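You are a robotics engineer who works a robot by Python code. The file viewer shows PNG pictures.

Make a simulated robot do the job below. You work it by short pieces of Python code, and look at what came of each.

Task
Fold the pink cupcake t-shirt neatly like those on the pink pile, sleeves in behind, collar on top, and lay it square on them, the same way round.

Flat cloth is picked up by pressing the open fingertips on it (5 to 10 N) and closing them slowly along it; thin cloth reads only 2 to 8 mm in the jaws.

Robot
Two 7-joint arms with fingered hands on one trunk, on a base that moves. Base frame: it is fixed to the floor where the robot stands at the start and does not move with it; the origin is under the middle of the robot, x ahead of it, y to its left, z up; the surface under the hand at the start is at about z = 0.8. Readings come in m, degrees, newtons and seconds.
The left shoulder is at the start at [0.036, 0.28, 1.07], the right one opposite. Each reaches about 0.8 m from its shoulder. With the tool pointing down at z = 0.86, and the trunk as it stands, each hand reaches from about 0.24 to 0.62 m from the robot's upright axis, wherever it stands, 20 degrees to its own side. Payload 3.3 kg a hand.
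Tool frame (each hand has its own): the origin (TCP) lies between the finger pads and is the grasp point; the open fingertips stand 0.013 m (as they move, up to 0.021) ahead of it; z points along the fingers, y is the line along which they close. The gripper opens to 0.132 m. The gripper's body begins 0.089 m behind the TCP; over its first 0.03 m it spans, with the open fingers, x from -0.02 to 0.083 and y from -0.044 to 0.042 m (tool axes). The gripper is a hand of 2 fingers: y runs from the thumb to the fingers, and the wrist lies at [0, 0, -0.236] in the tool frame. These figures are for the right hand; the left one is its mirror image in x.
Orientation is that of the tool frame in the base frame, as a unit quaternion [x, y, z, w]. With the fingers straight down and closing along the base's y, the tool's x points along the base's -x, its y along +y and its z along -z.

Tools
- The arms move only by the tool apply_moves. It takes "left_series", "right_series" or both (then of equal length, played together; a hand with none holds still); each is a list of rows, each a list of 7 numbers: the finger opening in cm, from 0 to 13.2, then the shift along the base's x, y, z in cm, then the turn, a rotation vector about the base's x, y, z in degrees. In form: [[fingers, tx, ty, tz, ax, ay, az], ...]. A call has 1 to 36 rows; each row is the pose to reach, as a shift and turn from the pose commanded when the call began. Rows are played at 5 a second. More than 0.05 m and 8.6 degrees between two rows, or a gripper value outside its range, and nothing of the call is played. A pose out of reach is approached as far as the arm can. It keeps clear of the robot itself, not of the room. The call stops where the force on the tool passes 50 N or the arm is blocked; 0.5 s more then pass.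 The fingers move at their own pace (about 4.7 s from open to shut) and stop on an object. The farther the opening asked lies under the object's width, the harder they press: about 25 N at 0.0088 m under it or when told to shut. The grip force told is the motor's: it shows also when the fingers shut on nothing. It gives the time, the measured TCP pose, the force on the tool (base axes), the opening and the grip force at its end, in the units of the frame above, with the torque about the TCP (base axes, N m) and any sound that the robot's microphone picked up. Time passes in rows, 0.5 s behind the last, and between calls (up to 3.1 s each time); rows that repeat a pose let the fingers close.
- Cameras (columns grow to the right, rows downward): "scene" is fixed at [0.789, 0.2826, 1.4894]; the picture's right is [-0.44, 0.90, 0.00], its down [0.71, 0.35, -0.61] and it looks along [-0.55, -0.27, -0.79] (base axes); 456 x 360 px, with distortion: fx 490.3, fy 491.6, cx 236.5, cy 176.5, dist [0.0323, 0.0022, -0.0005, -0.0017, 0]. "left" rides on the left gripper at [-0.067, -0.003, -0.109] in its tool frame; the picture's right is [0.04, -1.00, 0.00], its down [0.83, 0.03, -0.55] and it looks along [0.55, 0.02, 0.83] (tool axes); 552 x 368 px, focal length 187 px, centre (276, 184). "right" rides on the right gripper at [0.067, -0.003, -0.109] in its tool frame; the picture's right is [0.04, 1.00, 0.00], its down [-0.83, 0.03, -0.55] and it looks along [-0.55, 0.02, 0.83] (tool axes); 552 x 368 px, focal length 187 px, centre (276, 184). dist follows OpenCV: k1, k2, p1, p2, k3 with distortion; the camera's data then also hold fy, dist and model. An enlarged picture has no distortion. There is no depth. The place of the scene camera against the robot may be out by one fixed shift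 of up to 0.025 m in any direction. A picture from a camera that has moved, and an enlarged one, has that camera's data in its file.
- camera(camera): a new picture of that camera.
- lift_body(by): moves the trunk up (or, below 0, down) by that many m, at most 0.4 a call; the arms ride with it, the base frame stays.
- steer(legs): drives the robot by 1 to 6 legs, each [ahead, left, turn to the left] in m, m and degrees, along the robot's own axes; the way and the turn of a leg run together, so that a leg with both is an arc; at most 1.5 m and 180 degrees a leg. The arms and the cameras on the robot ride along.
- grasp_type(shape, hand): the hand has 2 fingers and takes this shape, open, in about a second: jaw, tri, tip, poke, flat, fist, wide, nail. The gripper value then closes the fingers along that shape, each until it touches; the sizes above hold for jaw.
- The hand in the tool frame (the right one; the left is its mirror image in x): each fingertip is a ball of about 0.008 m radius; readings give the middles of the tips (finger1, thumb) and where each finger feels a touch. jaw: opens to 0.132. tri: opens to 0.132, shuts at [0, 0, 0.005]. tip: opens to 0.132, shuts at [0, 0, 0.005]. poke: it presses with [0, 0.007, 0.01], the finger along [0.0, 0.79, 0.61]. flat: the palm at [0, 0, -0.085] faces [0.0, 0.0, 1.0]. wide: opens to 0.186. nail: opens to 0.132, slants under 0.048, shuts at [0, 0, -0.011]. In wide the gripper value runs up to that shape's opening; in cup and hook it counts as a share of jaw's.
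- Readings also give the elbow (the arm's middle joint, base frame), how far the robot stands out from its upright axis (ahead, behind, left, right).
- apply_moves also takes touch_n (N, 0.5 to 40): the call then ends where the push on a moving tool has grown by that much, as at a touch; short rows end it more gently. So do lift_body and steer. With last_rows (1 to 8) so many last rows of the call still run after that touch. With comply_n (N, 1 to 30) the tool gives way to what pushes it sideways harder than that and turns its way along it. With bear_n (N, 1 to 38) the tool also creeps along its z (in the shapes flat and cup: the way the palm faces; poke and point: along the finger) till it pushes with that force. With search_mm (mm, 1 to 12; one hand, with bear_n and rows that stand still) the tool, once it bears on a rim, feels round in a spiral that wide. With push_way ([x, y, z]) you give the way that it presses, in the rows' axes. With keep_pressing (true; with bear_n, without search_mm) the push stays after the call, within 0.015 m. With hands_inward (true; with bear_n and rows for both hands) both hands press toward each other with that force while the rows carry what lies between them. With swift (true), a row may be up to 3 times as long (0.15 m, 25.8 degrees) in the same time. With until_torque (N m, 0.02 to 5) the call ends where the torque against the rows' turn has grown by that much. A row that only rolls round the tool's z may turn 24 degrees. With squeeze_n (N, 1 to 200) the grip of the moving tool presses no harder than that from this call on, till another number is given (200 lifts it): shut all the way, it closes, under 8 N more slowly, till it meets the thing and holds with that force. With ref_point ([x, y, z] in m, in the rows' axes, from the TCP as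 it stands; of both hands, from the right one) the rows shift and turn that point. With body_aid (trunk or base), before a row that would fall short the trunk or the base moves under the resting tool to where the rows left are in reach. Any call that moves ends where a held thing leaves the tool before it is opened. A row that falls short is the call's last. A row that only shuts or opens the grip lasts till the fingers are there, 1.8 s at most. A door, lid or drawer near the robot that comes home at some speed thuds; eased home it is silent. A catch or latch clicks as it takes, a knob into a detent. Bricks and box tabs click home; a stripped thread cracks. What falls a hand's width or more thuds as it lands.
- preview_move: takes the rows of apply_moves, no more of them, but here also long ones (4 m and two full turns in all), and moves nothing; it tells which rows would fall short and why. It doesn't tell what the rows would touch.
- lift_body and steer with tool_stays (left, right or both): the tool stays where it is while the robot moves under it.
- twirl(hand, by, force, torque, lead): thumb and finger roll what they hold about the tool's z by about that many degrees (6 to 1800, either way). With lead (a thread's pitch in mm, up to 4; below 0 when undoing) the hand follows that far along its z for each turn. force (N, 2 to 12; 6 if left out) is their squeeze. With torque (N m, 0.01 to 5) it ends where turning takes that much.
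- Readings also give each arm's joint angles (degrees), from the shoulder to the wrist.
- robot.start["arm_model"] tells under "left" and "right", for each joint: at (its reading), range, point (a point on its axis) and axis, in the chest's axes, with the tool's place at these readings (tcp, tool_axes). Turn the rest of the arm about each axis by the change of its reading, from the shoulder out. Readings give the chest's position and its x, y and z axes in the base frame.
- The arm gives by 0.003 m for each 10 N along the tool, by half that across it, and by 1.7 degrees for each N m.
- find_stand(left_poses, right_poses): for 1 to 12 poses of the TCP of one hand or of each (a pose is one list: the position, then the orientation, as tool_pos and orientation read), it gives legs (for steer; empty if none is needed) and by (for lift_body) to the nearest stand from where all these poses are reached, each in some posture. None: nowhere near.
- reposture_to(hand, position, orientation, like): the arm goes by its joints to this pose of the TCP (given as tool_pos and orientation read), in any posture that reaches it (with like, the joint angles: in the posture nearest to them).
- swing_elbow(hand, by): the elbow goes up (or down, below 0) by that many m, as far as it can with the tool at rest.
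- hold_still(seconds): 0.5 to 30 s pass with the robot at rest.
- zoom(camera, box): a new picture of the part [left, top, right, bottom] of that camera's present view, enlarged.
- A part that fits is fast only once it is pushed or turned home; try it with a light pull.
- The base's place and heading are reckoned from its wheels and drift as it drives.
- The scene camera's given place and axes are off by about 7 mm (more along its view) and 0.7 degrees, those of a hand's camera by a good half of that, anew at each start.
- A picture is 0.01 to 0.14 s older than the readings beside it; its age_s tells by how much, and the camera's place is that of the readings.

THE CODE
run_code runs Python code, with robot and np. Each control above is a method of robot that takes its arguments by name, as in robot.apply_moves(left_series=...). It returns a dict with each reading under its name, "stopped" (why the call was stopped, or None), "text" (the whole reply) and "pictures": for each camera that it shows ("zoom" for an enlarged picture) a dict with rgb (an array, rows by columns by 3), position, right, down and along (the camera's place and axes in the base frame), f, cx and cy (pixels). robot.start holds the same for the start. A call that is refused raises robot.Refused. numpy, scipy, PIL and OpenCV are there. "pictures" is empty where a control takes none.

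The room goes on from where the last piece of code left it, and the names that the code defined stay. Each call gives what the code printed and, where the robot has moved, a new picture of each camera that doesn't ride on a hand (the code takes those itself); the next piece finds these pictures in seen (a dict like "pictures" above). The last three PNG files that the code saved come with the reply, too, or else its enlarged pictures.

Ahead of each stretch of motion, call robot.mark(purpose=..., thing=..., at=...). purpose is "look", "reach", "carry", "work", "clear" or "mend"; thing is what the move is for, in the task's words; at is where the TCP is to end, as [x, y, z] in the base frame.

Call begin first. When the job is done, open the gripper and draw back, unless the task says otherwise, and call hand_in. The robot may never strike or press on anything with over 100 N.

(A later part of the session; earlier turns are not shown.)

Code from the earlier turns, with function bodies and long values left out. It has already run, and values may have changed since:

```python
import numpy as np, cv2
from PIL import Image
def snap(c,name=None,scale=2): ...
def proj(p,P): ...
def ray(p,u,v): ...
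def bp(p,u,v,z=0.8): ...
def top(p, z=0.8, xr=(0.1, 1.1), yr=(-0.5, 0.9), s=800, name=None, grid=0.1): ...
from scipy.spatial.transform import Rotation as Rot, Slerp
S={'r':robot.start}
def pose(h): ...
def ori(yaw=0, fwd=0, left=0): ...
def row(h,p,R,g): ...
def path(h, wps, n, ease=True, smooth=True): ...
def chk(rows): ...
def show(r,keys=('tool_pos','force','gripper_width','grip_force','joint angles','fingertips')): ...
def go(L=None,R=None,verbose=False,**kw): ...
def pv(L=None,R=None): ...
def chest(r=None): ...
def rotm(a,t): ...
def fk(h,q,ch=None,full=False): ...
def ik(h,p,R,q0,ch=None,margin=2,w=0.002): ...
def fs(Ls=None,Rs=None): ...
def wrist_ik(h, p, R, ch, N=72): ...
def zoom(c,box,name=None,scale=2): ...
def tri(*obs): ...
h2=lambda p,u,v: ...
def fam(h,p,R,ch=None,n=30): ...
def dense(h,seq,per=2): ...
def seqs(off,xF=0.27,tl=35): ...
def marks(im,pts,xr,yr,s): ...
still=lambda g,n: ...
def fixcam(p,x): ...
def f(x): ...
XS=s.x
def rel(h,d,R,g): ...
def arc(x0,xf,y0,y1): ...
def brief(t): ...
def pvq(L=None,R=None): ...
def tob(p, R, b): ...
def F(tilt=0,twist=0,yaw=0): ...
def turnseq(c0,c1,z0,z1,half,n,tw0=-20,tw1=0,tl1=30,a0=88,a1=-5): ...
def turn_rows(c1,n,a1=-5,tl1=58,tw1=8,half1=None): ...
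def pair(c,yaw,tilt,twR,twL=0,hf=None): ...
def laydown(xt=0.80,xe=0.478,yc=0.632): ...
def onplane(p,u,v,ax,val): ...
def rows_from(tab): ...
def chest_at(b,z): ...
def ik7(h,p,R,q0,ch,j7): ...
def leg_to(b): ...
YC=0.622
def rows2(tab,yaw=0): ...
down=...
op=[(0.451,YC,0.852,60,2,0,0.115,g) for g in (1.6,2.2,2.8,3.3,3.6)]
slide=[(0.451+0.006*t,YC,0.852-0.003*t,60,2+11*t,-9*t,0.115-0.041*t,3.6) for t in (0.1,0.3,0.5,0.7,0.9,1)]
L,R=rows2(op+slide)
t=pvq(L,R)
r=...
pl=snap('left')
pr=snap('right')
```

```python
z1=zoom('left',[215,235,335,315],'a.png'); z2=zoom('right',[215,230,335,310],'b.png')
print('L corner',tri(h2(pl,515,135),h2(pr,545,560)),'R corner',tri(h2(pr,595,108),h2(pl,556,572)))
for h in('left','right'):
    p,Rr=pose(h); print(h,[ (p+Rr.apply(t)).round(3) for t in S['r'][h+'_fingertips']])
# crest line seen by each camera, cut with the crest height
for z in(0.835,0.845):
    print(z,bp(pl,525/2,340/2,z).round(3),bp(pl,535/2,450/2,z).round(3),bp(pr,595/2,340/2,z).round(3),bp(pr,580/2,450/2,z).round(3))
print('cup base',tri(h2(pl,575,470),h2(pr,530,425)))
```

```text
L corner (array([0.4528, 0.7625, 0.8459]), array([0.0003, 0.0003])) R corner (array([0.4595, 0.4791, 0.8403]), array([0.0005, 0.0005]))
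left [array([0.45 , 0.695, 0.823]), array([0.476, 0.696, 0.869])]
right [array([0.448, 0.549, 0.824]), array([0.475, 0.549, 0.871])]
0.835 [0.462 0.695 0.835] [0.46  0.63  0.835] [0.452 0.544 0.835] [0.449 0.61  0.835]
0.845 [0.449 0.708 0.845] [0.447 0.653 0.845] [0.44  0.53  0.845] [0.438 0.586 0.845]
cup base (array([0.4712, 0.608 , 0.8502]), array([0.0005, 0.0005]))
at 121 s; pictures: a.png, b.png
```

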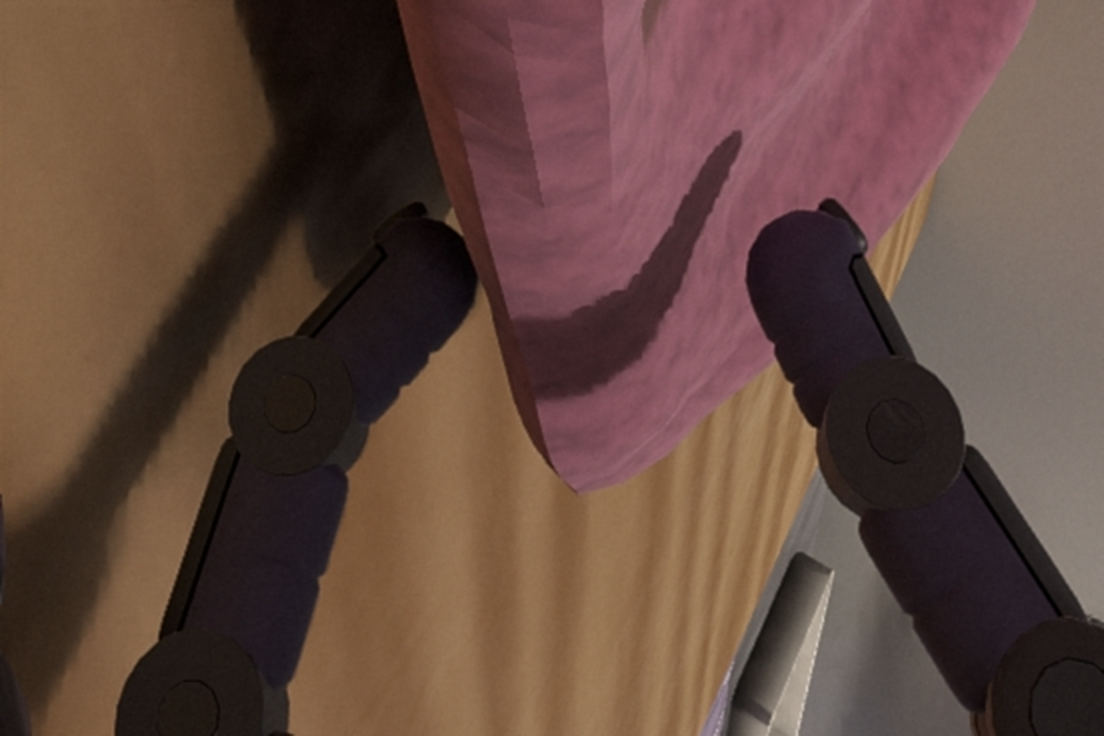

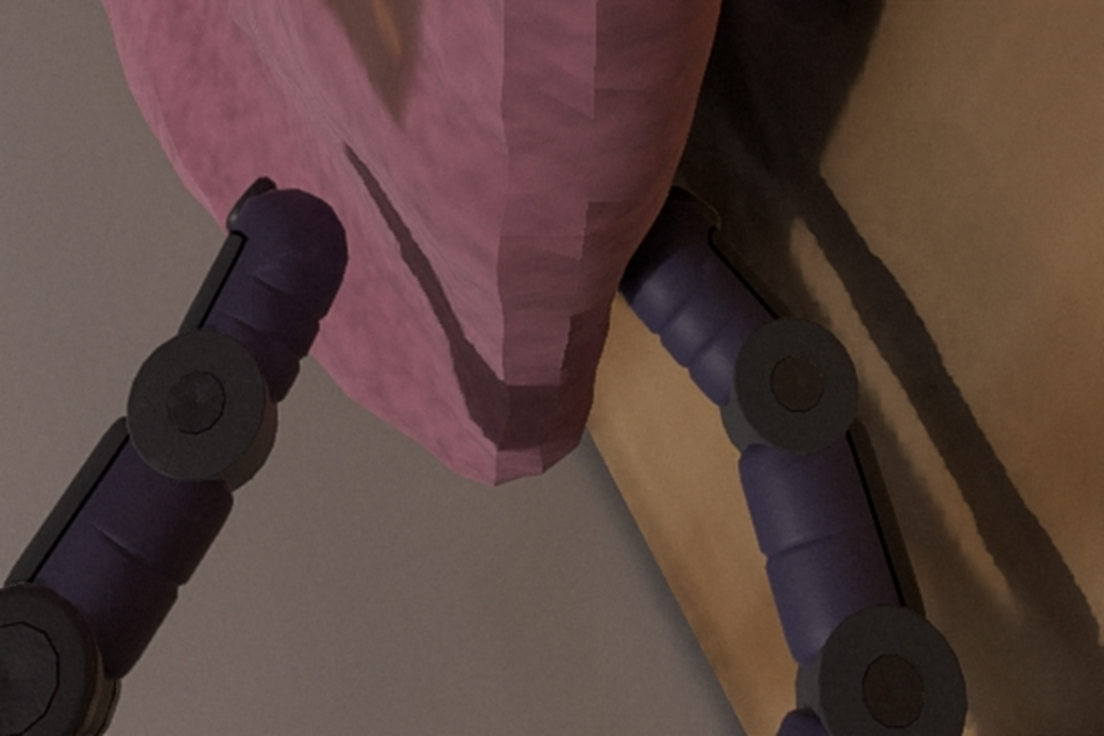

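```python
robot.mark(purpose='clear',thing='pink cupcake t-shirt on the pile',at=[0.52,0.68,1.08])
pL,RL=pose('left'); pR,RR=pose('right')
L=path('left',[(0.25,pL+[-0.04,0.005,0.006],RL,3.6),(0.5,[0.425,0.70,0.93],F(58,-6),3.6),(1,[0.56,0.68,1.09],F(52,-4),3.4)],16)
R=path('right',[(0.25,pR+[-0.04,-0.018,0.006],RR,3.6),(0.5,[0.43,0.48,0.93],F(50,10),3.6),(1,[0.58,0.40,1.07],F(28,5),3.6)],16)
print(chk(L),chk(R)); t=pvq(L,R); print(t)
if 'short' not in t:
    r=go(L,R); print(r['left_elbow'],r['stands out'])
    pl=snap('left'); pr=snap('right')
    a=top(pl,0.85,(0.38,0.93),(0.38,0.88),1100,grid=0.05); b=top(pr,0.85,(0.38,0.93),(0.38,0.88),1100,grid=0.05)
    Image.fromarray(np.hstack([a,b])).save('c.png')
```

```text
(np.float64(2.95), np.float64(1.08)) (np.float64(3.28), np.float64(3.45))
every row is in reach
t 125.2 stopped None
left {'tool_pos': [0.5602, 0.6801, 1.0894], 'force': [0.0, -0.3, -1.6], 'gripper_width': 0.0339, 'grip_force': 0.0, 'joint angles': [57.9, 12.4, -28.2, 80.3, -60.8, -56.3, -103.8], 'fingertips': [[-0.0001, 0.0263, 0.0056], [0.0002, -0.0261, 0.0049]]} z-axis [ 0.79 -0.07 -0.61]
right {'tool_pos': [0.581, 0.4001, 1.0688], 'force': [1.1, 0.1, 0.0], 'gripper_width': 0.0364, 'grip_force': 0.1, 'joint angles': [50.7, -9.7, -8.9, 82.5, -27.3, -107.9, -127.3], 'fingertips': [[-0.0003, 0.0263, 0.0052], [0.0001, -0.0273, 0.0049]]} z-axis [ 0.47  0.09 -0.88]
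[0.161, 0.784, 1.149] [0.66, 0.3, 0.4, 0.34]
at 125 s; pictures: scene, left.png, right.png, c.png
```

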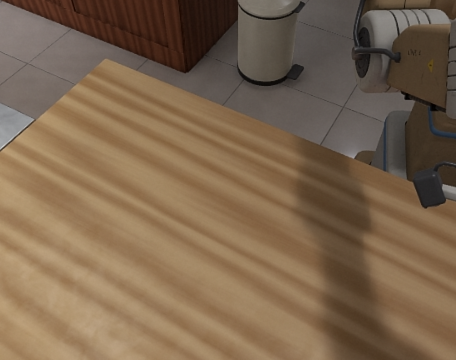

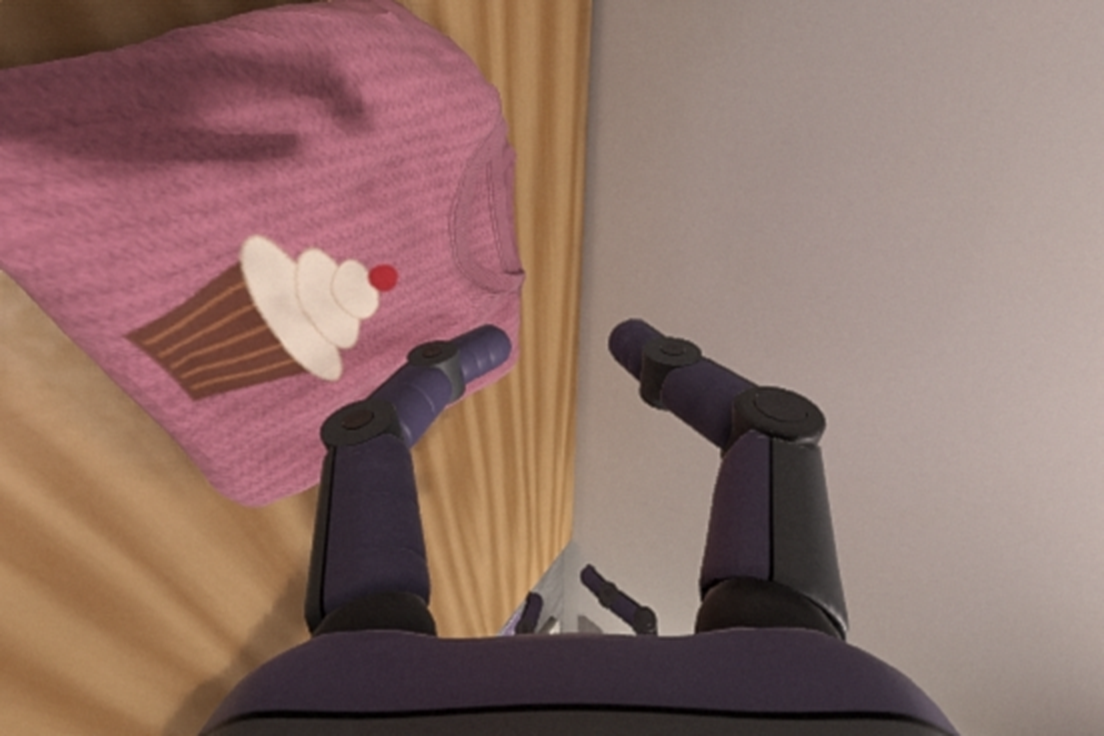

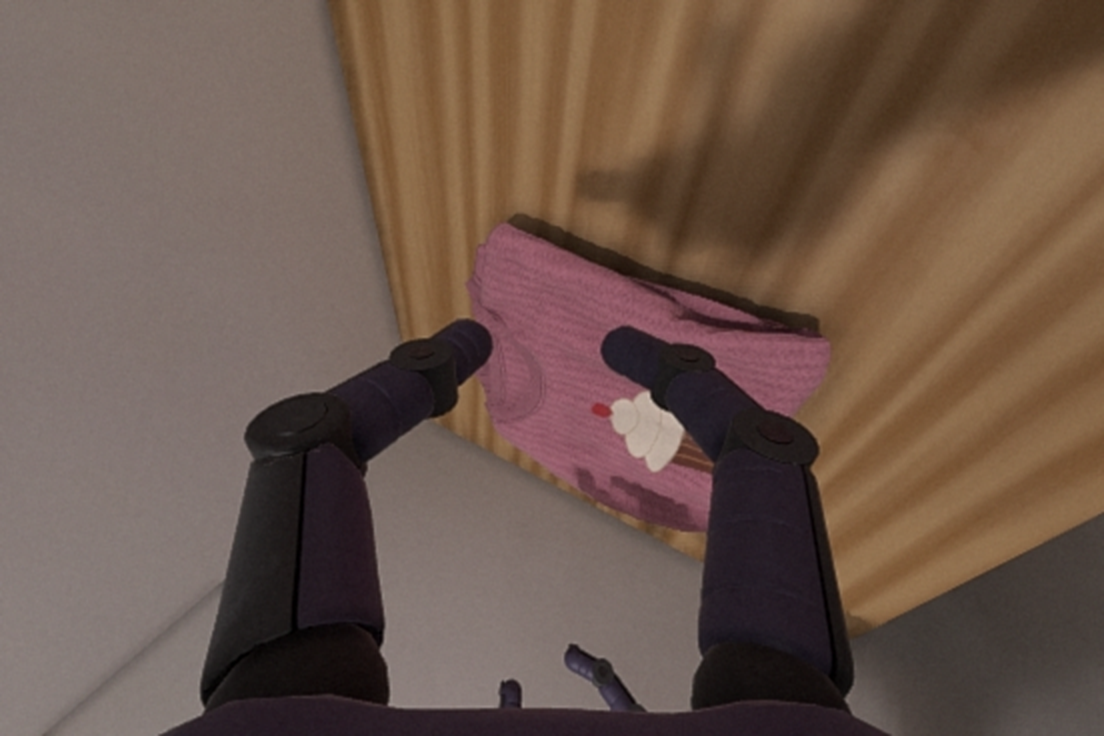

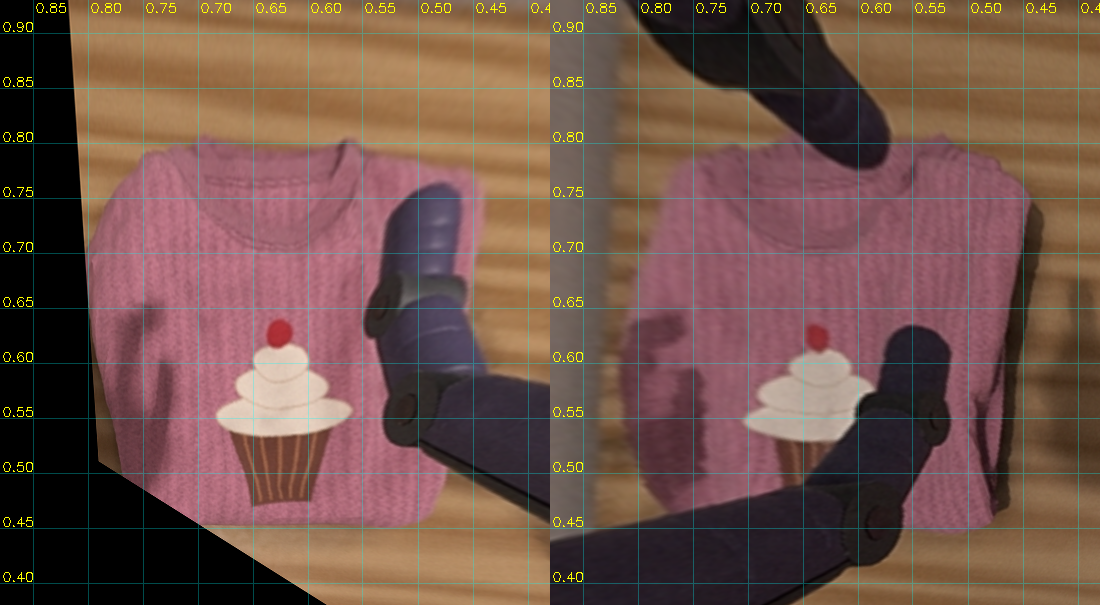

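```python
zL=zoom('left',[95,0,305,140],'a.png'); zR=zoom('right',[222,95,432,235],'b.png')
print('cherry',tri(h2(pl,383,277),h2(pr,601,410)))
print('cream L',tri(h2(pl,256,236),h2(pr,657,471)))
print('R corner',tri(h2(pl,250,505),h2(pr,828,340)))
print(pl['position'],pr['position'])
```

```text
cherry (array([0.621 , 0.6297, 0.8585]), array([0.0014, 0.0014]))
cream L (array([0.5452, 0.6853, 0.8641]), array([0.005, 0.005]))
R corner (array([0.4551, 0.4842, 0.8384]), array([0.0025, 0.0025]))
[0.48   0.7556 1.1555] [0.5344 0.3244 1.1601]
at 125 s; pictures: a.png, b.png
```

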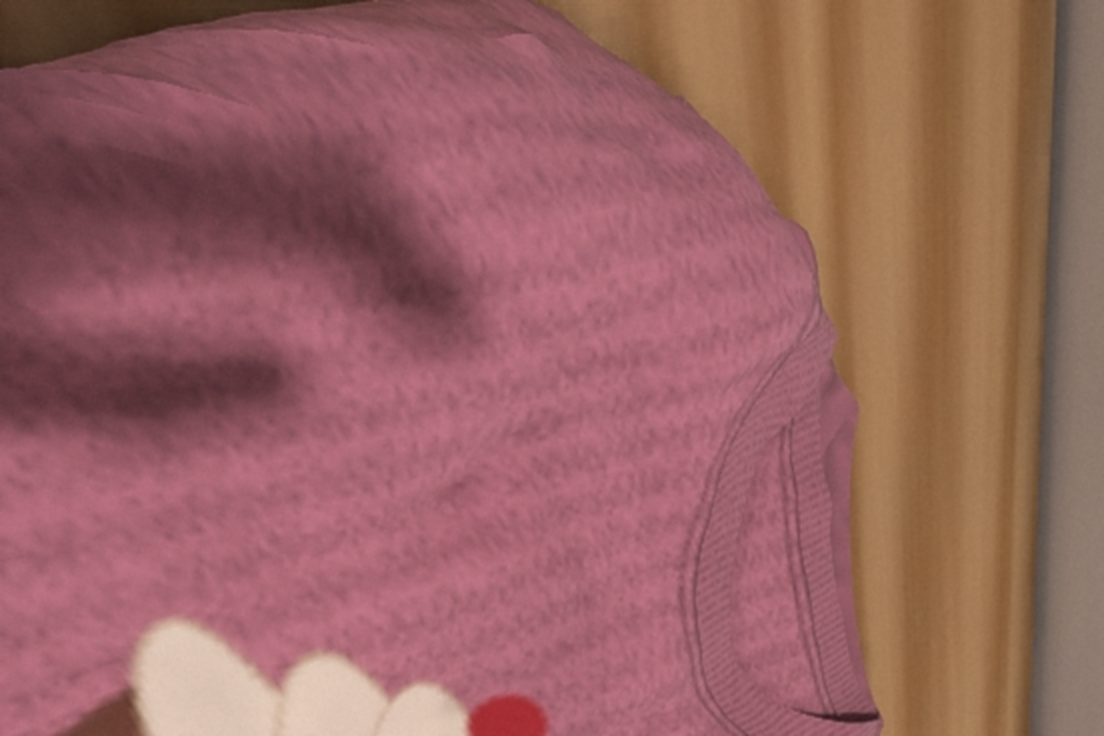

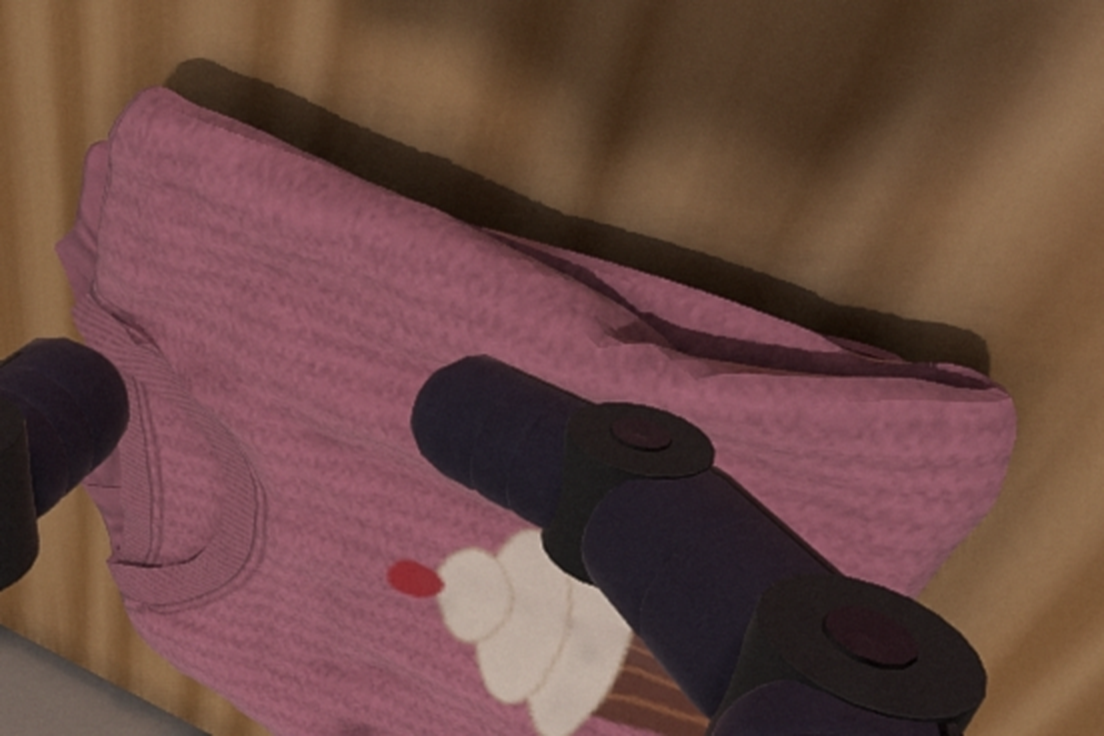

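```python
robot.mark(purpose='mend',thing='side folds of the pink cupcake t-shirt that rolled out: grip the cross fold again',at=[0.466,0.746,0.846])
L=path('left',[(0.6,[0.425,0.735,0.92],F(58,-2),3.6),(1,[0.425,0.746,0.851],F(60,0),3.6)],13)
R=path('right',[(0.6,[0.425,0.50,0.92],F(55,12),3.8),(1,[0.425,0.538,0.847],F(60,14),3.8)],13)
print(chk(L),chk(R)); t=pvq(L,R); print(t)
if 'short' not in t:
    r=go(L,R); print(r['left_elbow'],r['right_elbow'],r['stands out'])
    pl=snap('left'); pr=snap('right')
```

```text
(np.float64(3.51), np.float64(1.0)) (np.float64(3.74), np.float64(4.38))
every row is in reach
t 128.4 stopped None
left {'tool_pos': [0.4238, 0.746, 0.8514], 'force': [-0.7, 0.3, -1.7], 'gripper_width': 0.0347, 'grip_force': 0.1, 'joint angles': [13.3, 32.0, -43.2, 91.9, 4.9, -28.2, -141.5], 'fingertips': [[-0.0001, 0.0263, 0.0056], [-0.0005, -0.027, 0.0053]]} z-axis [ 0.87  0.   -0.5 ]
right {'tool_pos': [0.4245, 0.5384, 0.8465], 'force': [2.4, 0.3, 0.2], 'gripper_width': 0.0381, 'grip_force': 0.0, 'joint angles': [57.8, -11.1, -119.4, 68.0, -12.7, -79.3, -40.5], 'fingertips': [[0.0001, 0.0269, 0.005], [0.0001, -0.0273, 0.0049]]} z-axis [ 0.84  0.24 -0.49]
[-0.034, 0.819, 1.036] [0.283, 0.268, 1.119] [0.55, 0.3, 0.5, 0.34]
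at 128 s; pictures: scene, left.png, right.png
```

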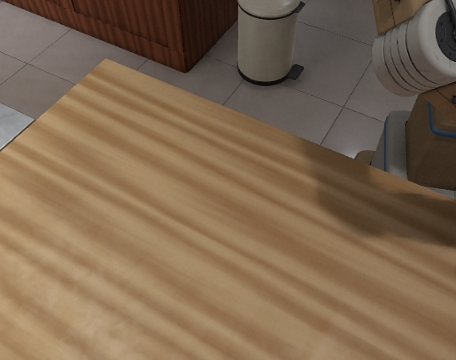

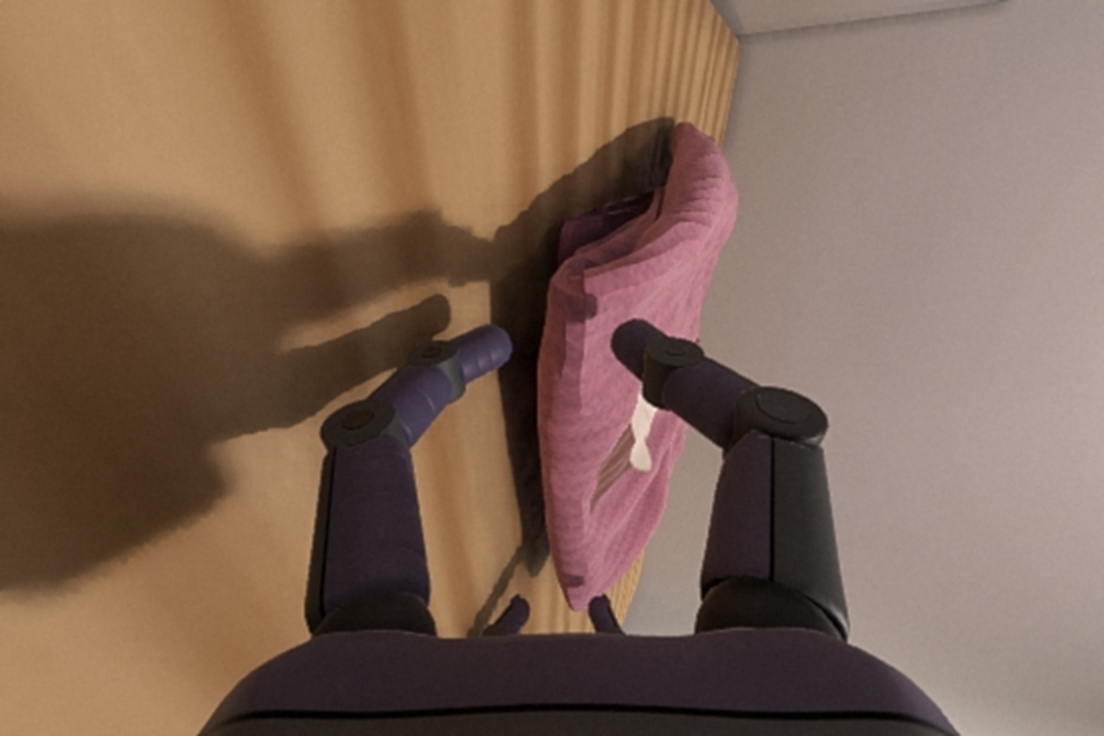

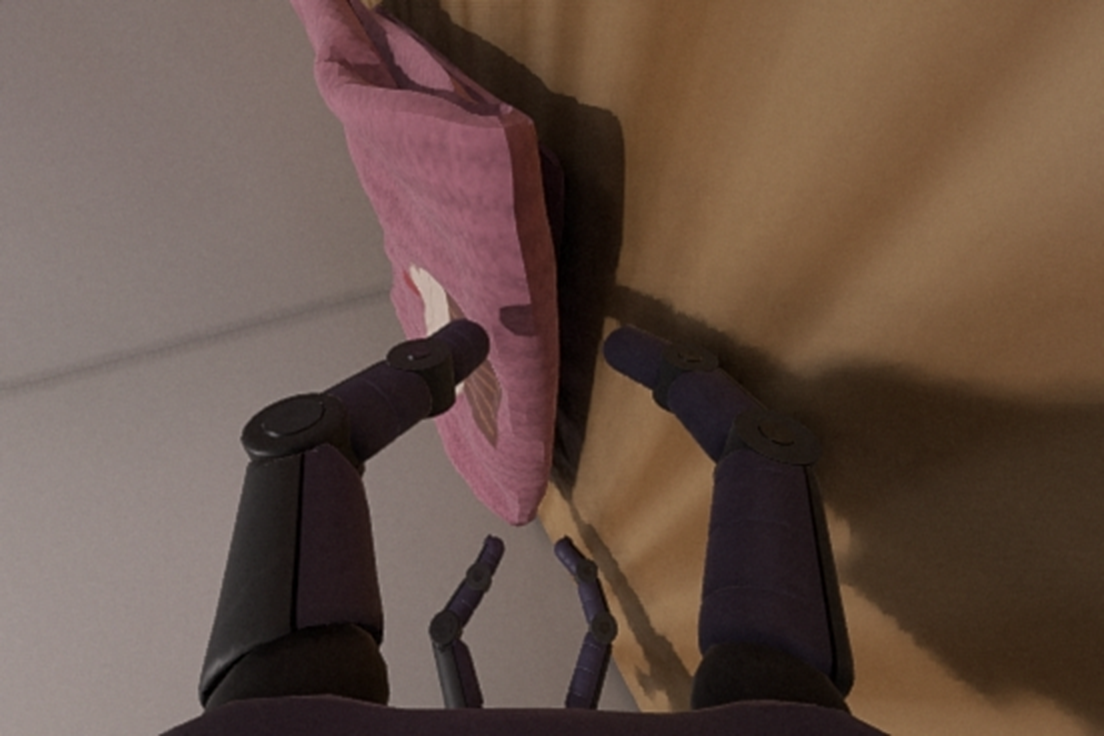

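```python
tl_=[(0.437,0.849,3.6),(0.452,0.847,3.6),(0.462,0.846,3.3),(0.465,0.846,2.7),(0.466,0.847,2.1),(0.467,0.848,1.5),(0.467,0.849,0.8),(0.467,0.849,0),(0.467,0.849,0)]
tr_=[(0.442,0.540,0.845,3.8),(0.462,0.544,0.845,3.8),(0.473,0.546,0.846,3.7),(0.476,0.546,0.848,3.0),(0.479,0.547,0.851,2.3),(0.481,0.547,0.853,1.6),(0.482,0.547,0.855,0.8),(0.482,0.547,0.855,0),(0.482,0.547,0.855,0)]
L=[row('left',[x,0.746,z],F(60,0),g) for x,z,g in tl_]; R=[row('right',[x,y,z],F(60,14),g) for x,y,z,g in tr_]
t=pvq(L,R); print(t)
if 'short' not in t:
    r=go(L,R)
    pl=snap('left'); pr=snap('right')
```

```text
every row is in reach
t 131.3 stopped None
left {'tool_pos': [0.468, 0.746, 0.8491], 'force': [-0.2, 0.3, -2.0], 'gripper_width': 0.0165, 'grip_force': 24.9, 'joint angles': [20.7, 26.5, -43.7, 81.2, 1.5, -25.9, -141.0], 'fingertips': [[0.0, 0.0086, 0.0018], [-0.0008, -0.0118, 0.0027]]} z-axis [ 0.87  0.   -0.5 ]
right {'tool_pos': [0.482, 0.5473, 0.8553], 'force': [2.6, 0.3, 0.3], 'gripper_width': 0.0162, 'grip_force': 25.2, 'joint angles': [60.0, -10.9, -117.5, 58.9, -9.6, -69.2, -45.8], 'fingertips': [[-0.0004, 0.0096, 0.0022], [-0.0002, -0.0117, 0.0021]]} z-axis [ 0.84  0.24 -0.48]
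at 131 s; pictures: scene, left.png, right.png
```

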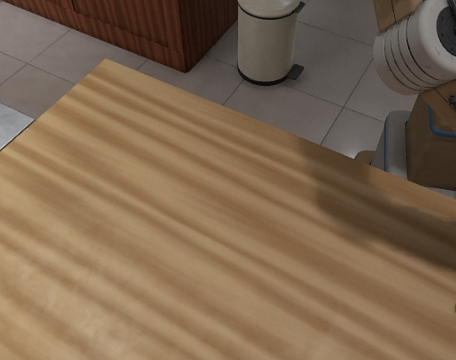

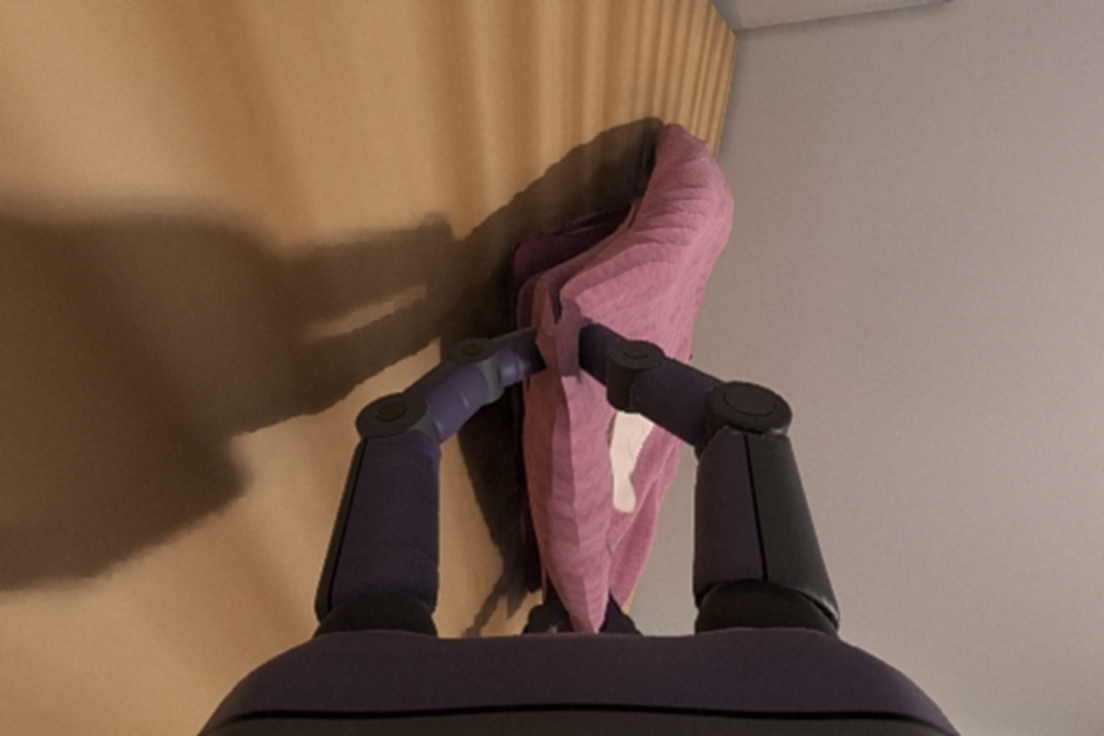

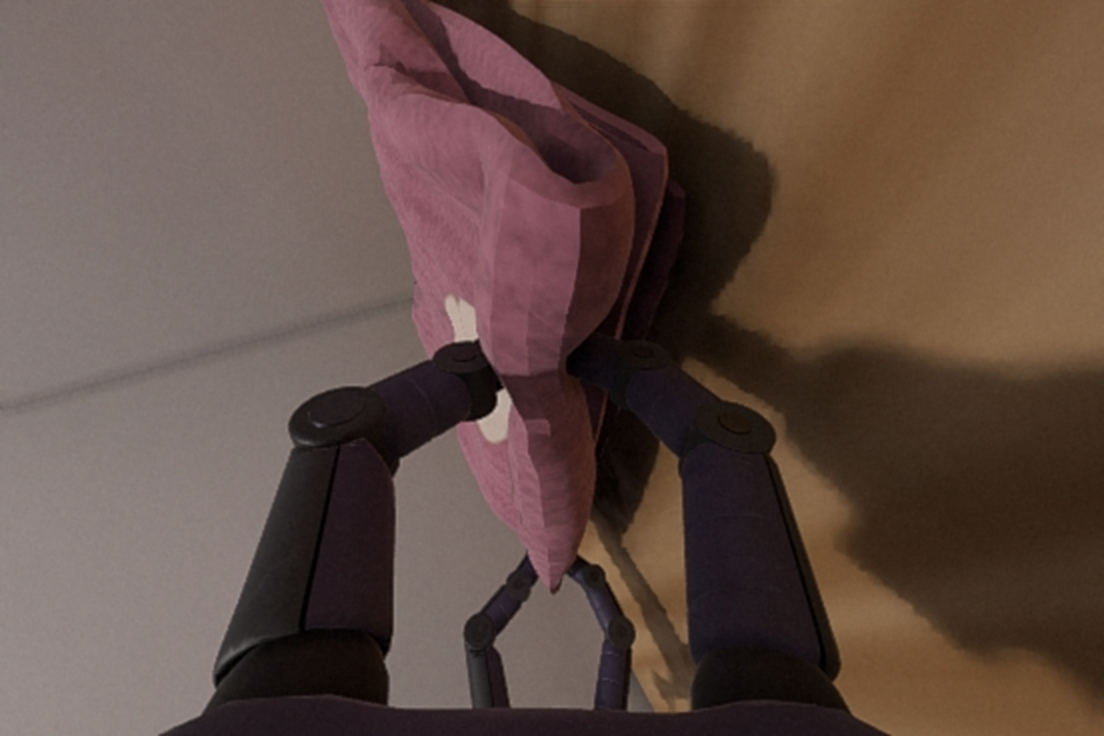

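```python
def tpair(c,yaw,tau,tilt,twR,twL,D,dep=0.0,roll=None):
    # c: middle of the two pinches; tau>0: left one higher; dep: right pinch ahead of the left
    Rh=Rot.from_euler('z',yaw,degrees=True)*Rot.from_euler('x',tau,degrees=True)
    Rr=Rot.from_euler('z',yaw,degrees=True)*Rot.from_euler('x',tau if roll is None else roll,degrees=True)
    d=Rh.apply([-dep/2,D/2,0]); c=np.array(c,float)
    return (c+d,Rr*F(tilt,twL)),(c-d,Rr*F(tilt,twR))
pL,pR=pose('left')[0],pose('right')[0]; D=np.linalg.norm(pL-pR); c0=(pL+pR)/2; print(D,c0)
def lift_rows(c1,yaw1,tau1,n=22,twR1=20,twL1=0,tl1=72):
    L=[];R=[]
    for t in np.arange(1,n+1)/n:
        s=0.5*t+0.5*(0.5-0.5*np.cos(np.pi*t)); k=min(1,s/0.5); k=k*k*(3-2*k)
        c=c0+(np.array(c1)-c0)*np.array([s,s,s]); 
        a,b=tpair(c,yaw1*k,-1.8+(tau1+1.8)*k,60+(tl1-60)*s,14+(twR1-14)*s,twL1*s,0.199,0.014*(1-k),roll=(tau1-5)*k)
        L.append(row('left',*a,0)); R.append(row('right',*b,0))
    return L,R
L,R=lift_rows([0.605,0.535,1.225],-22,32); print(chk(L),chk(R)); t=pvq(L,R); print(t)
```

```text
0.1992890614158238 [0.475   0.64665 0.8522 ]
(np.float64(3.31), np.float64(5.55)) (np.float64(2.39), np.float64(5.5))
every row is in reach
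at 131 s; pictures: scene
```

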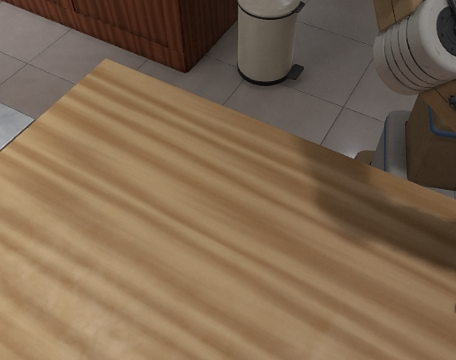

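```python
def elbow_pred(L,j7=-140):
    p0,r0=pose('left'); q=np.array(S['r']['left_joint angles']); out=[]
    for w in L:
        p=p0+np.array(w[1:4])/100; Rr=Rot.from_rotvec(w[4:],degrees=True)*r0
        q,e=ik7('left',p,Rr,q,chest(),j7); out.append(fk('left',q,full=True)[2][3])
    return np.array(out)
print(elbow_pred(L)[::2].round(2).tolist())
L,R=lift_rows([0.605,0.50,1.225],-15,32,twL1=8); print(pvq(L,R)); print(elbow_pred(L)[::2].round(2).tolist())
```

```text
[[0.01, 0.81, 1.04], [0.02, 0.82, 1.05], [0.04, 0.83, 1.07], [0.07, 0.84, 1.1], [0.1, 0.85, 1.13], [0.13, 0.84, 1.15], [0.14, 0.83, 1.16], [0.16, 0.81, 1.18], [0.18, 0.8, 1.2], [0.19, 0.79, 1.22], [0.2, 0.78, 1.24]]
every row is in reach
[[0.01, 0.81, 1.04], [0.02, 0.81, 1.05], [0.05, 0.83, 1.07], [0.08, 0.84, 1.1], [0.11, 0.84, 1.13], [0.13, 0.83, 1.15], [0.15, 0.81, 1.16], [0.17, 0.79, 1.18], [0.19, 0.78, 1.19], [0.2, 0.76, 1.21], [0.2, 0.75, 1.23]]
at 131 s; pictures: scene
```

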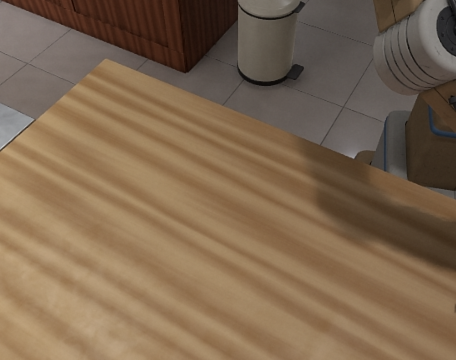

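```python
def lift_rows(c1,yaw1,tau1,n=22,twR1=20,twL1=0,tl1=72):
    L=[];R=[]
    for t in np.arange(1,n+1)/n:
        s=0.5*t+0.5*(0.5-0.5*np.cos(np.pi*t)); k=min(1,s/0.7); k=k*k*(3-2*k)
        c=c0+(np.array(c1)-c0)*s
        args=(c,yaw1*k,-1.8+(tau1+1.8)*k,60+(tl1-60)*s,14+(twR1-14)*s,twL1*s,0.199,0.014*(1-k))
        a,_=tpair(*args,roll=(tau1-5)*s*s); _,b=tpair(*args,roll=(tau1-5)*k)
        L.append(row('left',*a,0)); R.append(row('right',*b,0))
    return L,R
L,R=lift_rows([0.605,0.51,1.225],-17,32,twL1=6); t=pvq(L,R); print(t,chk(L),chk(R),elbow_pred(L)[:,1].max())
if 'short' not in t:
    robot.mark(purpose='mend',thing='left side fold of the pink cupcake t-shirt: hang it tilted so the flap swings in',at=[0.63,0.59,1.278])
    r=go(L,R); print(r['left_elbow'],r['stands out'])
    pl=snap('left'); pr=snap('right'); ps=snap('scene')
```

```text
every row is in reach (np.float64(3.21), np.float64(2.41)) (np.float64(2.23), np.float64(3.95)) 0.8097738443605184
t 136.9 stopped None
left {'tool_pos': [0.6297, 0.5904, 1.2774], 'force': [-0.6, 0.2, -2.9], 'gripper_width': 0.016, 'grip_force': 25.0, 'joint angles': [74.7, 4.5, -46.3, 76.1, -25.8, -54.7, -144.2], 'fingertips': [[0.0006, 0.0094, 0.0007], [-0.0008, -0.0118, 0.0027]]} z-axis [ 0.97 -0.06 -0.23]
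right {'tool_pos': [0.5802, 0.4278, 1.1728], 'force': [3.9, 0.6, -0.6], 'gripper_width': 0.0154, 'grip_force': 25.5, 'joint angles': [87.3, 21.1, -101.4, 107.7, -4.8, -93.5, -42.3], 'fingertips': [[0.0, 0.0088, 0.002], [-0.0003, -0.0128, 0.0027]]} z-axis [ 0.98  0.15 -0.11]
[0.204, 0.747, 1.221] [0.69, 0.3, 0.36, 0.42]
at 138 s; pictures: scene, left.png, right.png, scene.png
```

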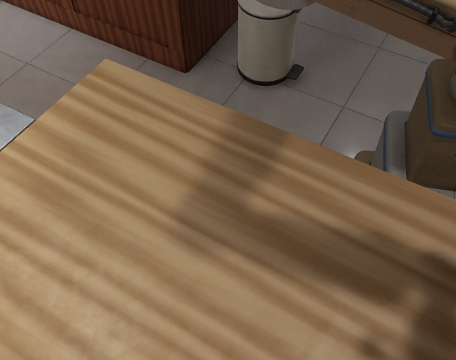

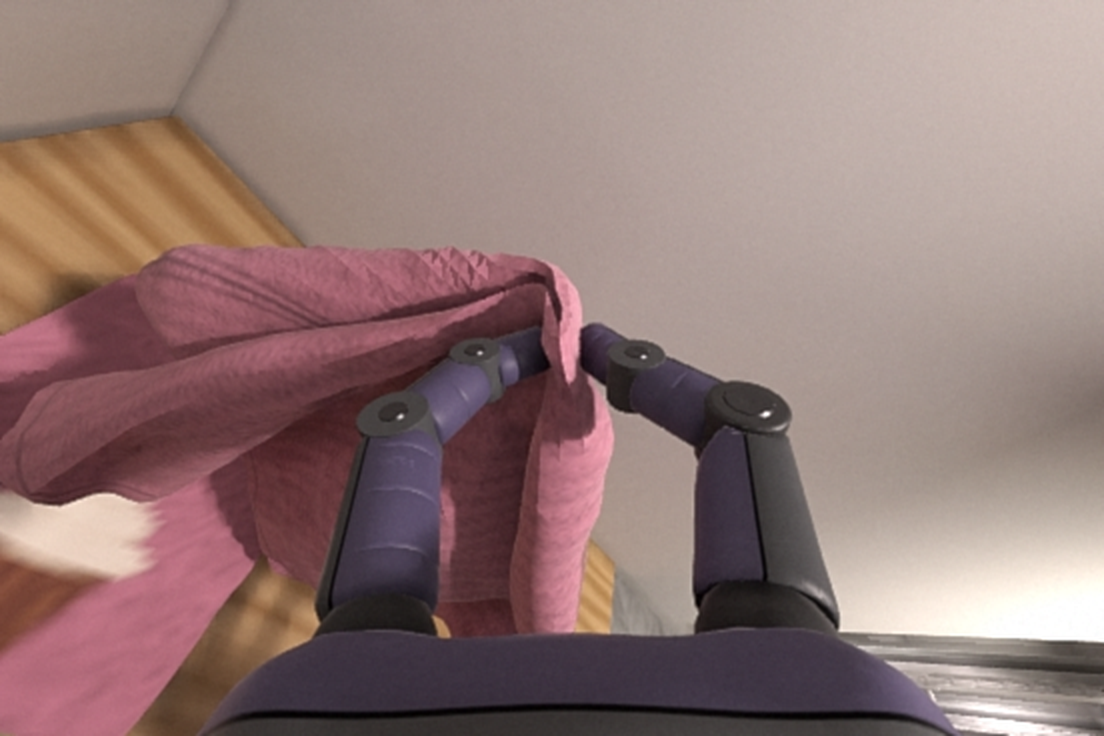

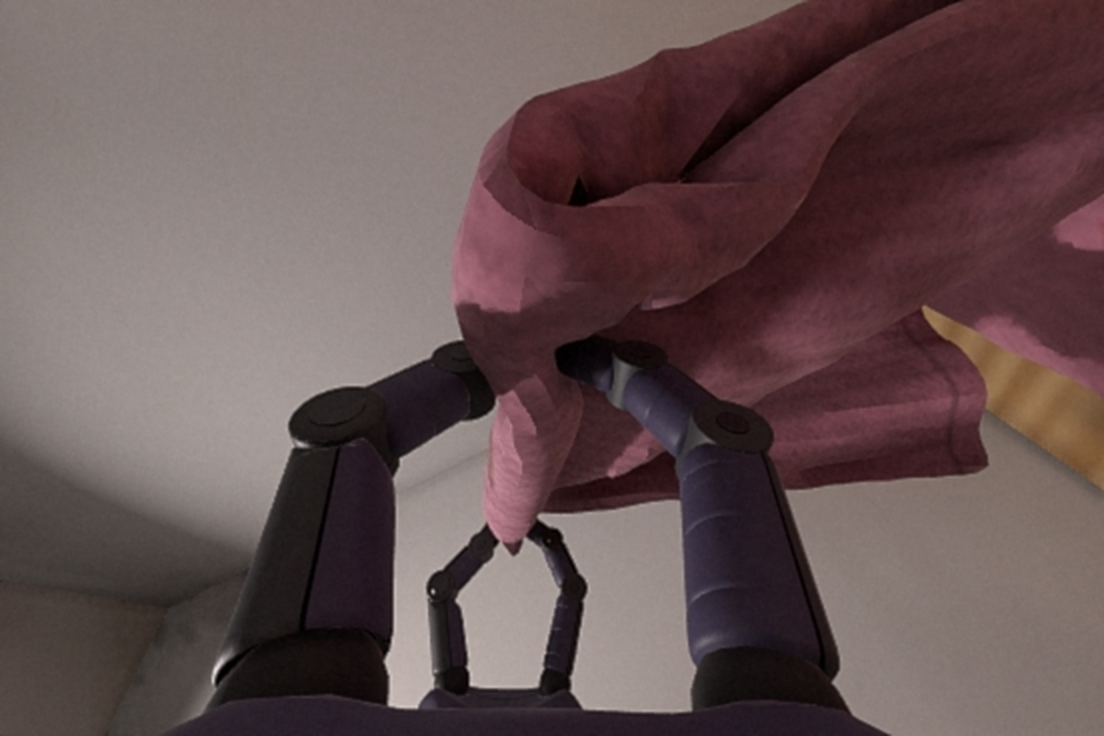

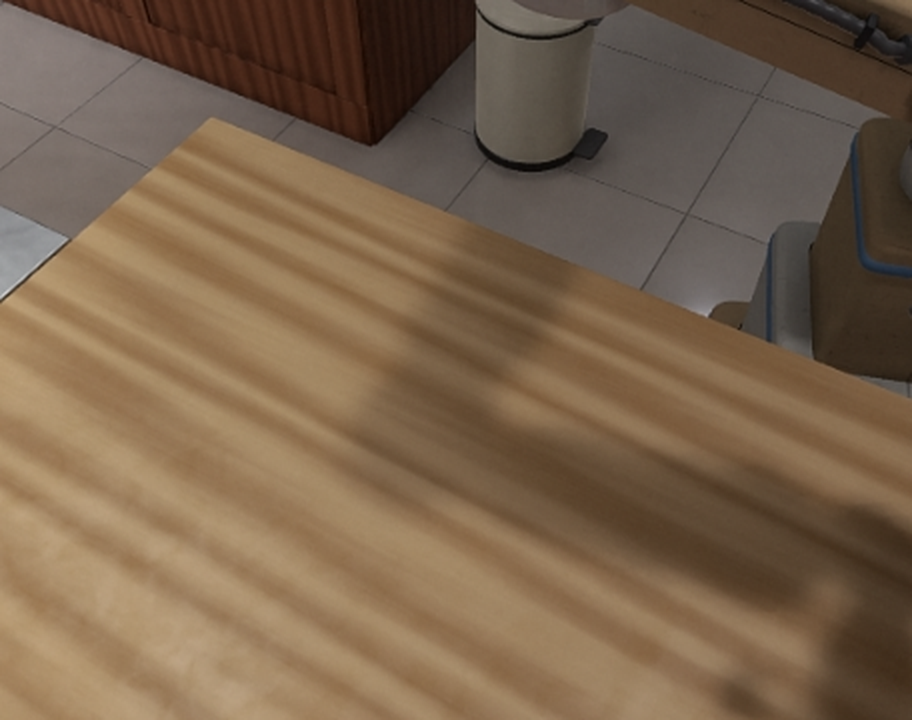

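```python
zL=zoom('left',[0,105,300,305],'a.png'); zR=zoom('right',[330,130,540,270],'b.png')
print('hem L',tri(h2(pl,25,400),h2(pr,985,465)),tri(h2(pl,10,480),h2(pr,985,385)),tri(h2(pl,250,455),h2(pr,922,310)))
print(pl['position'],pr['position'])
a,b=pose('left')[0],pose('right')[0]
nrm=np.cross(a-b,[0,0,1]); nrm/=np.linalg.norm(nrm); e1=(a-b)/np.linalg.norm(a-b); e2=np.cross(nrm,e1); e2*=-np.sign(e2[2])
def inplane(p,u,v,off=0.0):
    d=ray(p,u/2,v/2); P=p['position']+d*((a+nrm*off-p['position'])@nrm)/(d@nrm); return P.round(3),round((P-a)@e1,3),round((P-a)@e2,3)
for off in (0.01,0.03,0.05): print(off,inplane(pl,175,248,off),inplane(pl,137,280,off))
```

```text
hem L (array([0.6087, 0.6983, 0.9696]), array([0.0194, 0.0194])) (array([0.6089, 0.6638, 0.942 ]), array([0.0139, 0.0139])) (array([0.6548, 0.5864, 0.9732]), array([0.007, 0.007]))
[0.535  0.6533 1.3372] [0.4788 0.354  1.152 ]
0.01 (array([0.673, 0.697, 1.119]), np.float64(0.015), np.float64(0.195)) (array([0.674, 0.702, 1.071]), np.float64(-0.006), np.float64(0.239))
0.03 (array([0.696, 0.705, 1.082]), np.float64(0.007), np.float64(0.234)) (array([0.698, 0.711, 1.026]), np.float64(-0.017), np.float64(0.285))
0.05 (array([0.719, 0.712, 1.045]), np.float64(-0.0), np.float64(0.272)) (array([0.721, 0.719, 0.981]), np.float64(-0.028), np.float64(0.331))
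at 138 s; pictures: a.png, b.png
```

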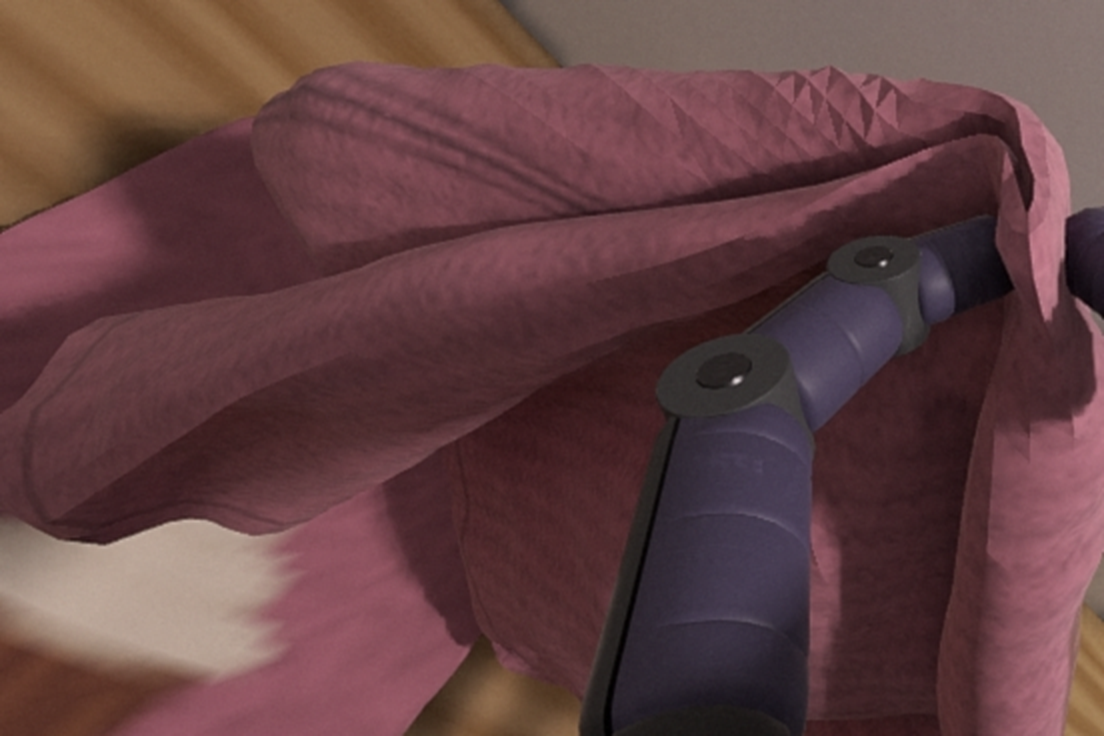

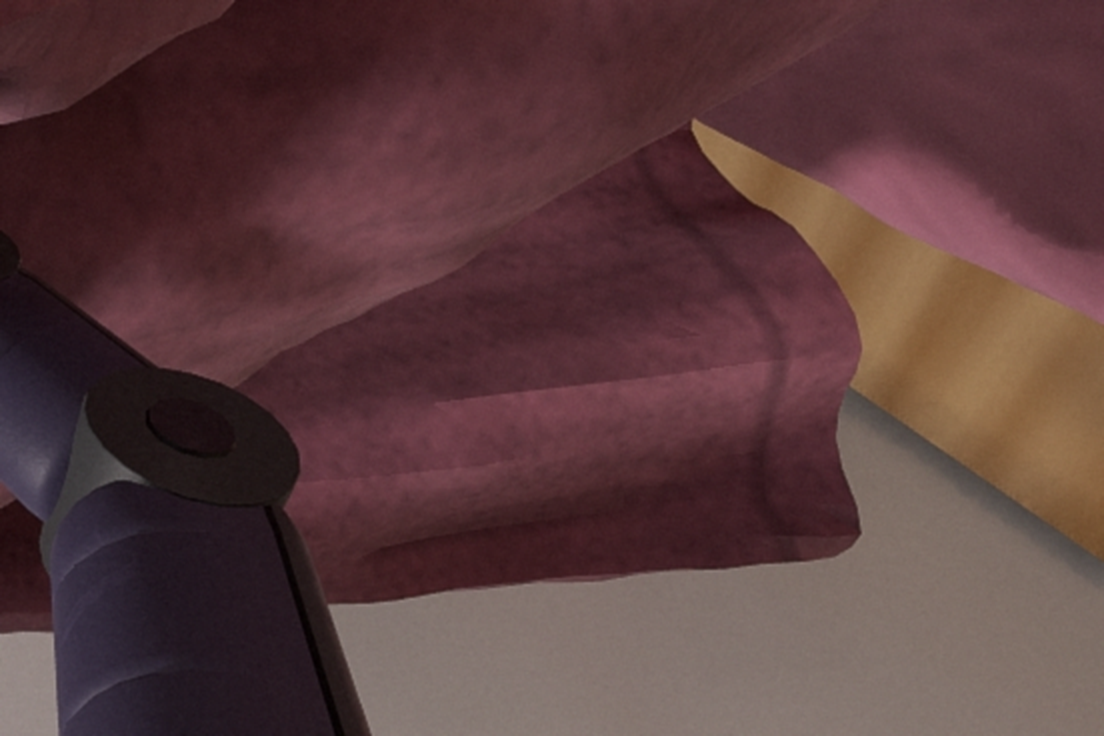

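```python
ps=fixcam(robot.camera(camera='scene')['pictures']['scene'],XS)
for n,(u,v) in dict(bin_front=(267,85),bin_l=(293,72),pedal=(300,70),bin_r=(238,66),cab=(187,72),cab2=(237,35),cab3=(100,42)).items(): print(n,bp(ps,u,v,0).round(2))
print(bp(ps,107,59,0.8).round(3),bp(ps,456,199,0.8).round(3))
# part of the hanging plane that the scene camera sees
for x in (0.45,0.55,0.65):
    print(x,[[tuple(np.round(proj(ps,[x,y,z])[:2]).astype(int)) for y in (-0.1,0.1,0.3)] for z in (0.85,1.2)])
```

```text
bin_front [-0.73 -0.34  0.  ]
bin_l [-0.86 -0.27  0.  ]
pedal [-0.89 -0.25  0.  ]
bin_r [-0.78 -0.52  0.  ]
cab [-0.64 -0.7   0.  ]
cab2 [-0.99 -0.62  0.  ]
cab3 [-0.64 -1.19  0.  ]
[ 0.173 -0.333  0.8  ] [0.208 0.408 0.8  ]
0.45 [[(np.int64(115), np.int64(175)), (np.int64(224), np.int64(222)), (np.int64(351), np.int64(278))], [(np.int64(45), np.int64(-30)), (np.int64(213), np.int64(23)), (np.int64(425), np.int64(87))]]
0.55 [[(np.int64(76), np.int64(222)), (np.int64(191), np.int64(277)), (np.int64(325), np.int64(342))], [(np.int64(-26), np.int64(22)), (np.int64(155), np.int64(88)), (np.int64(390), np.int64(173))]]
0.65 [[(np.int64(30), np.int64(277)), (np.int64(151), np.int64(341)), (np.int64(295), np.int64(419))], [(np.int64(-117), np.int64(87)), (np.int64(79), np.int64(173)), (np.int64(343), np.int64(290))]]
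at 138 s; pictures: none, as the robot has not moved
```

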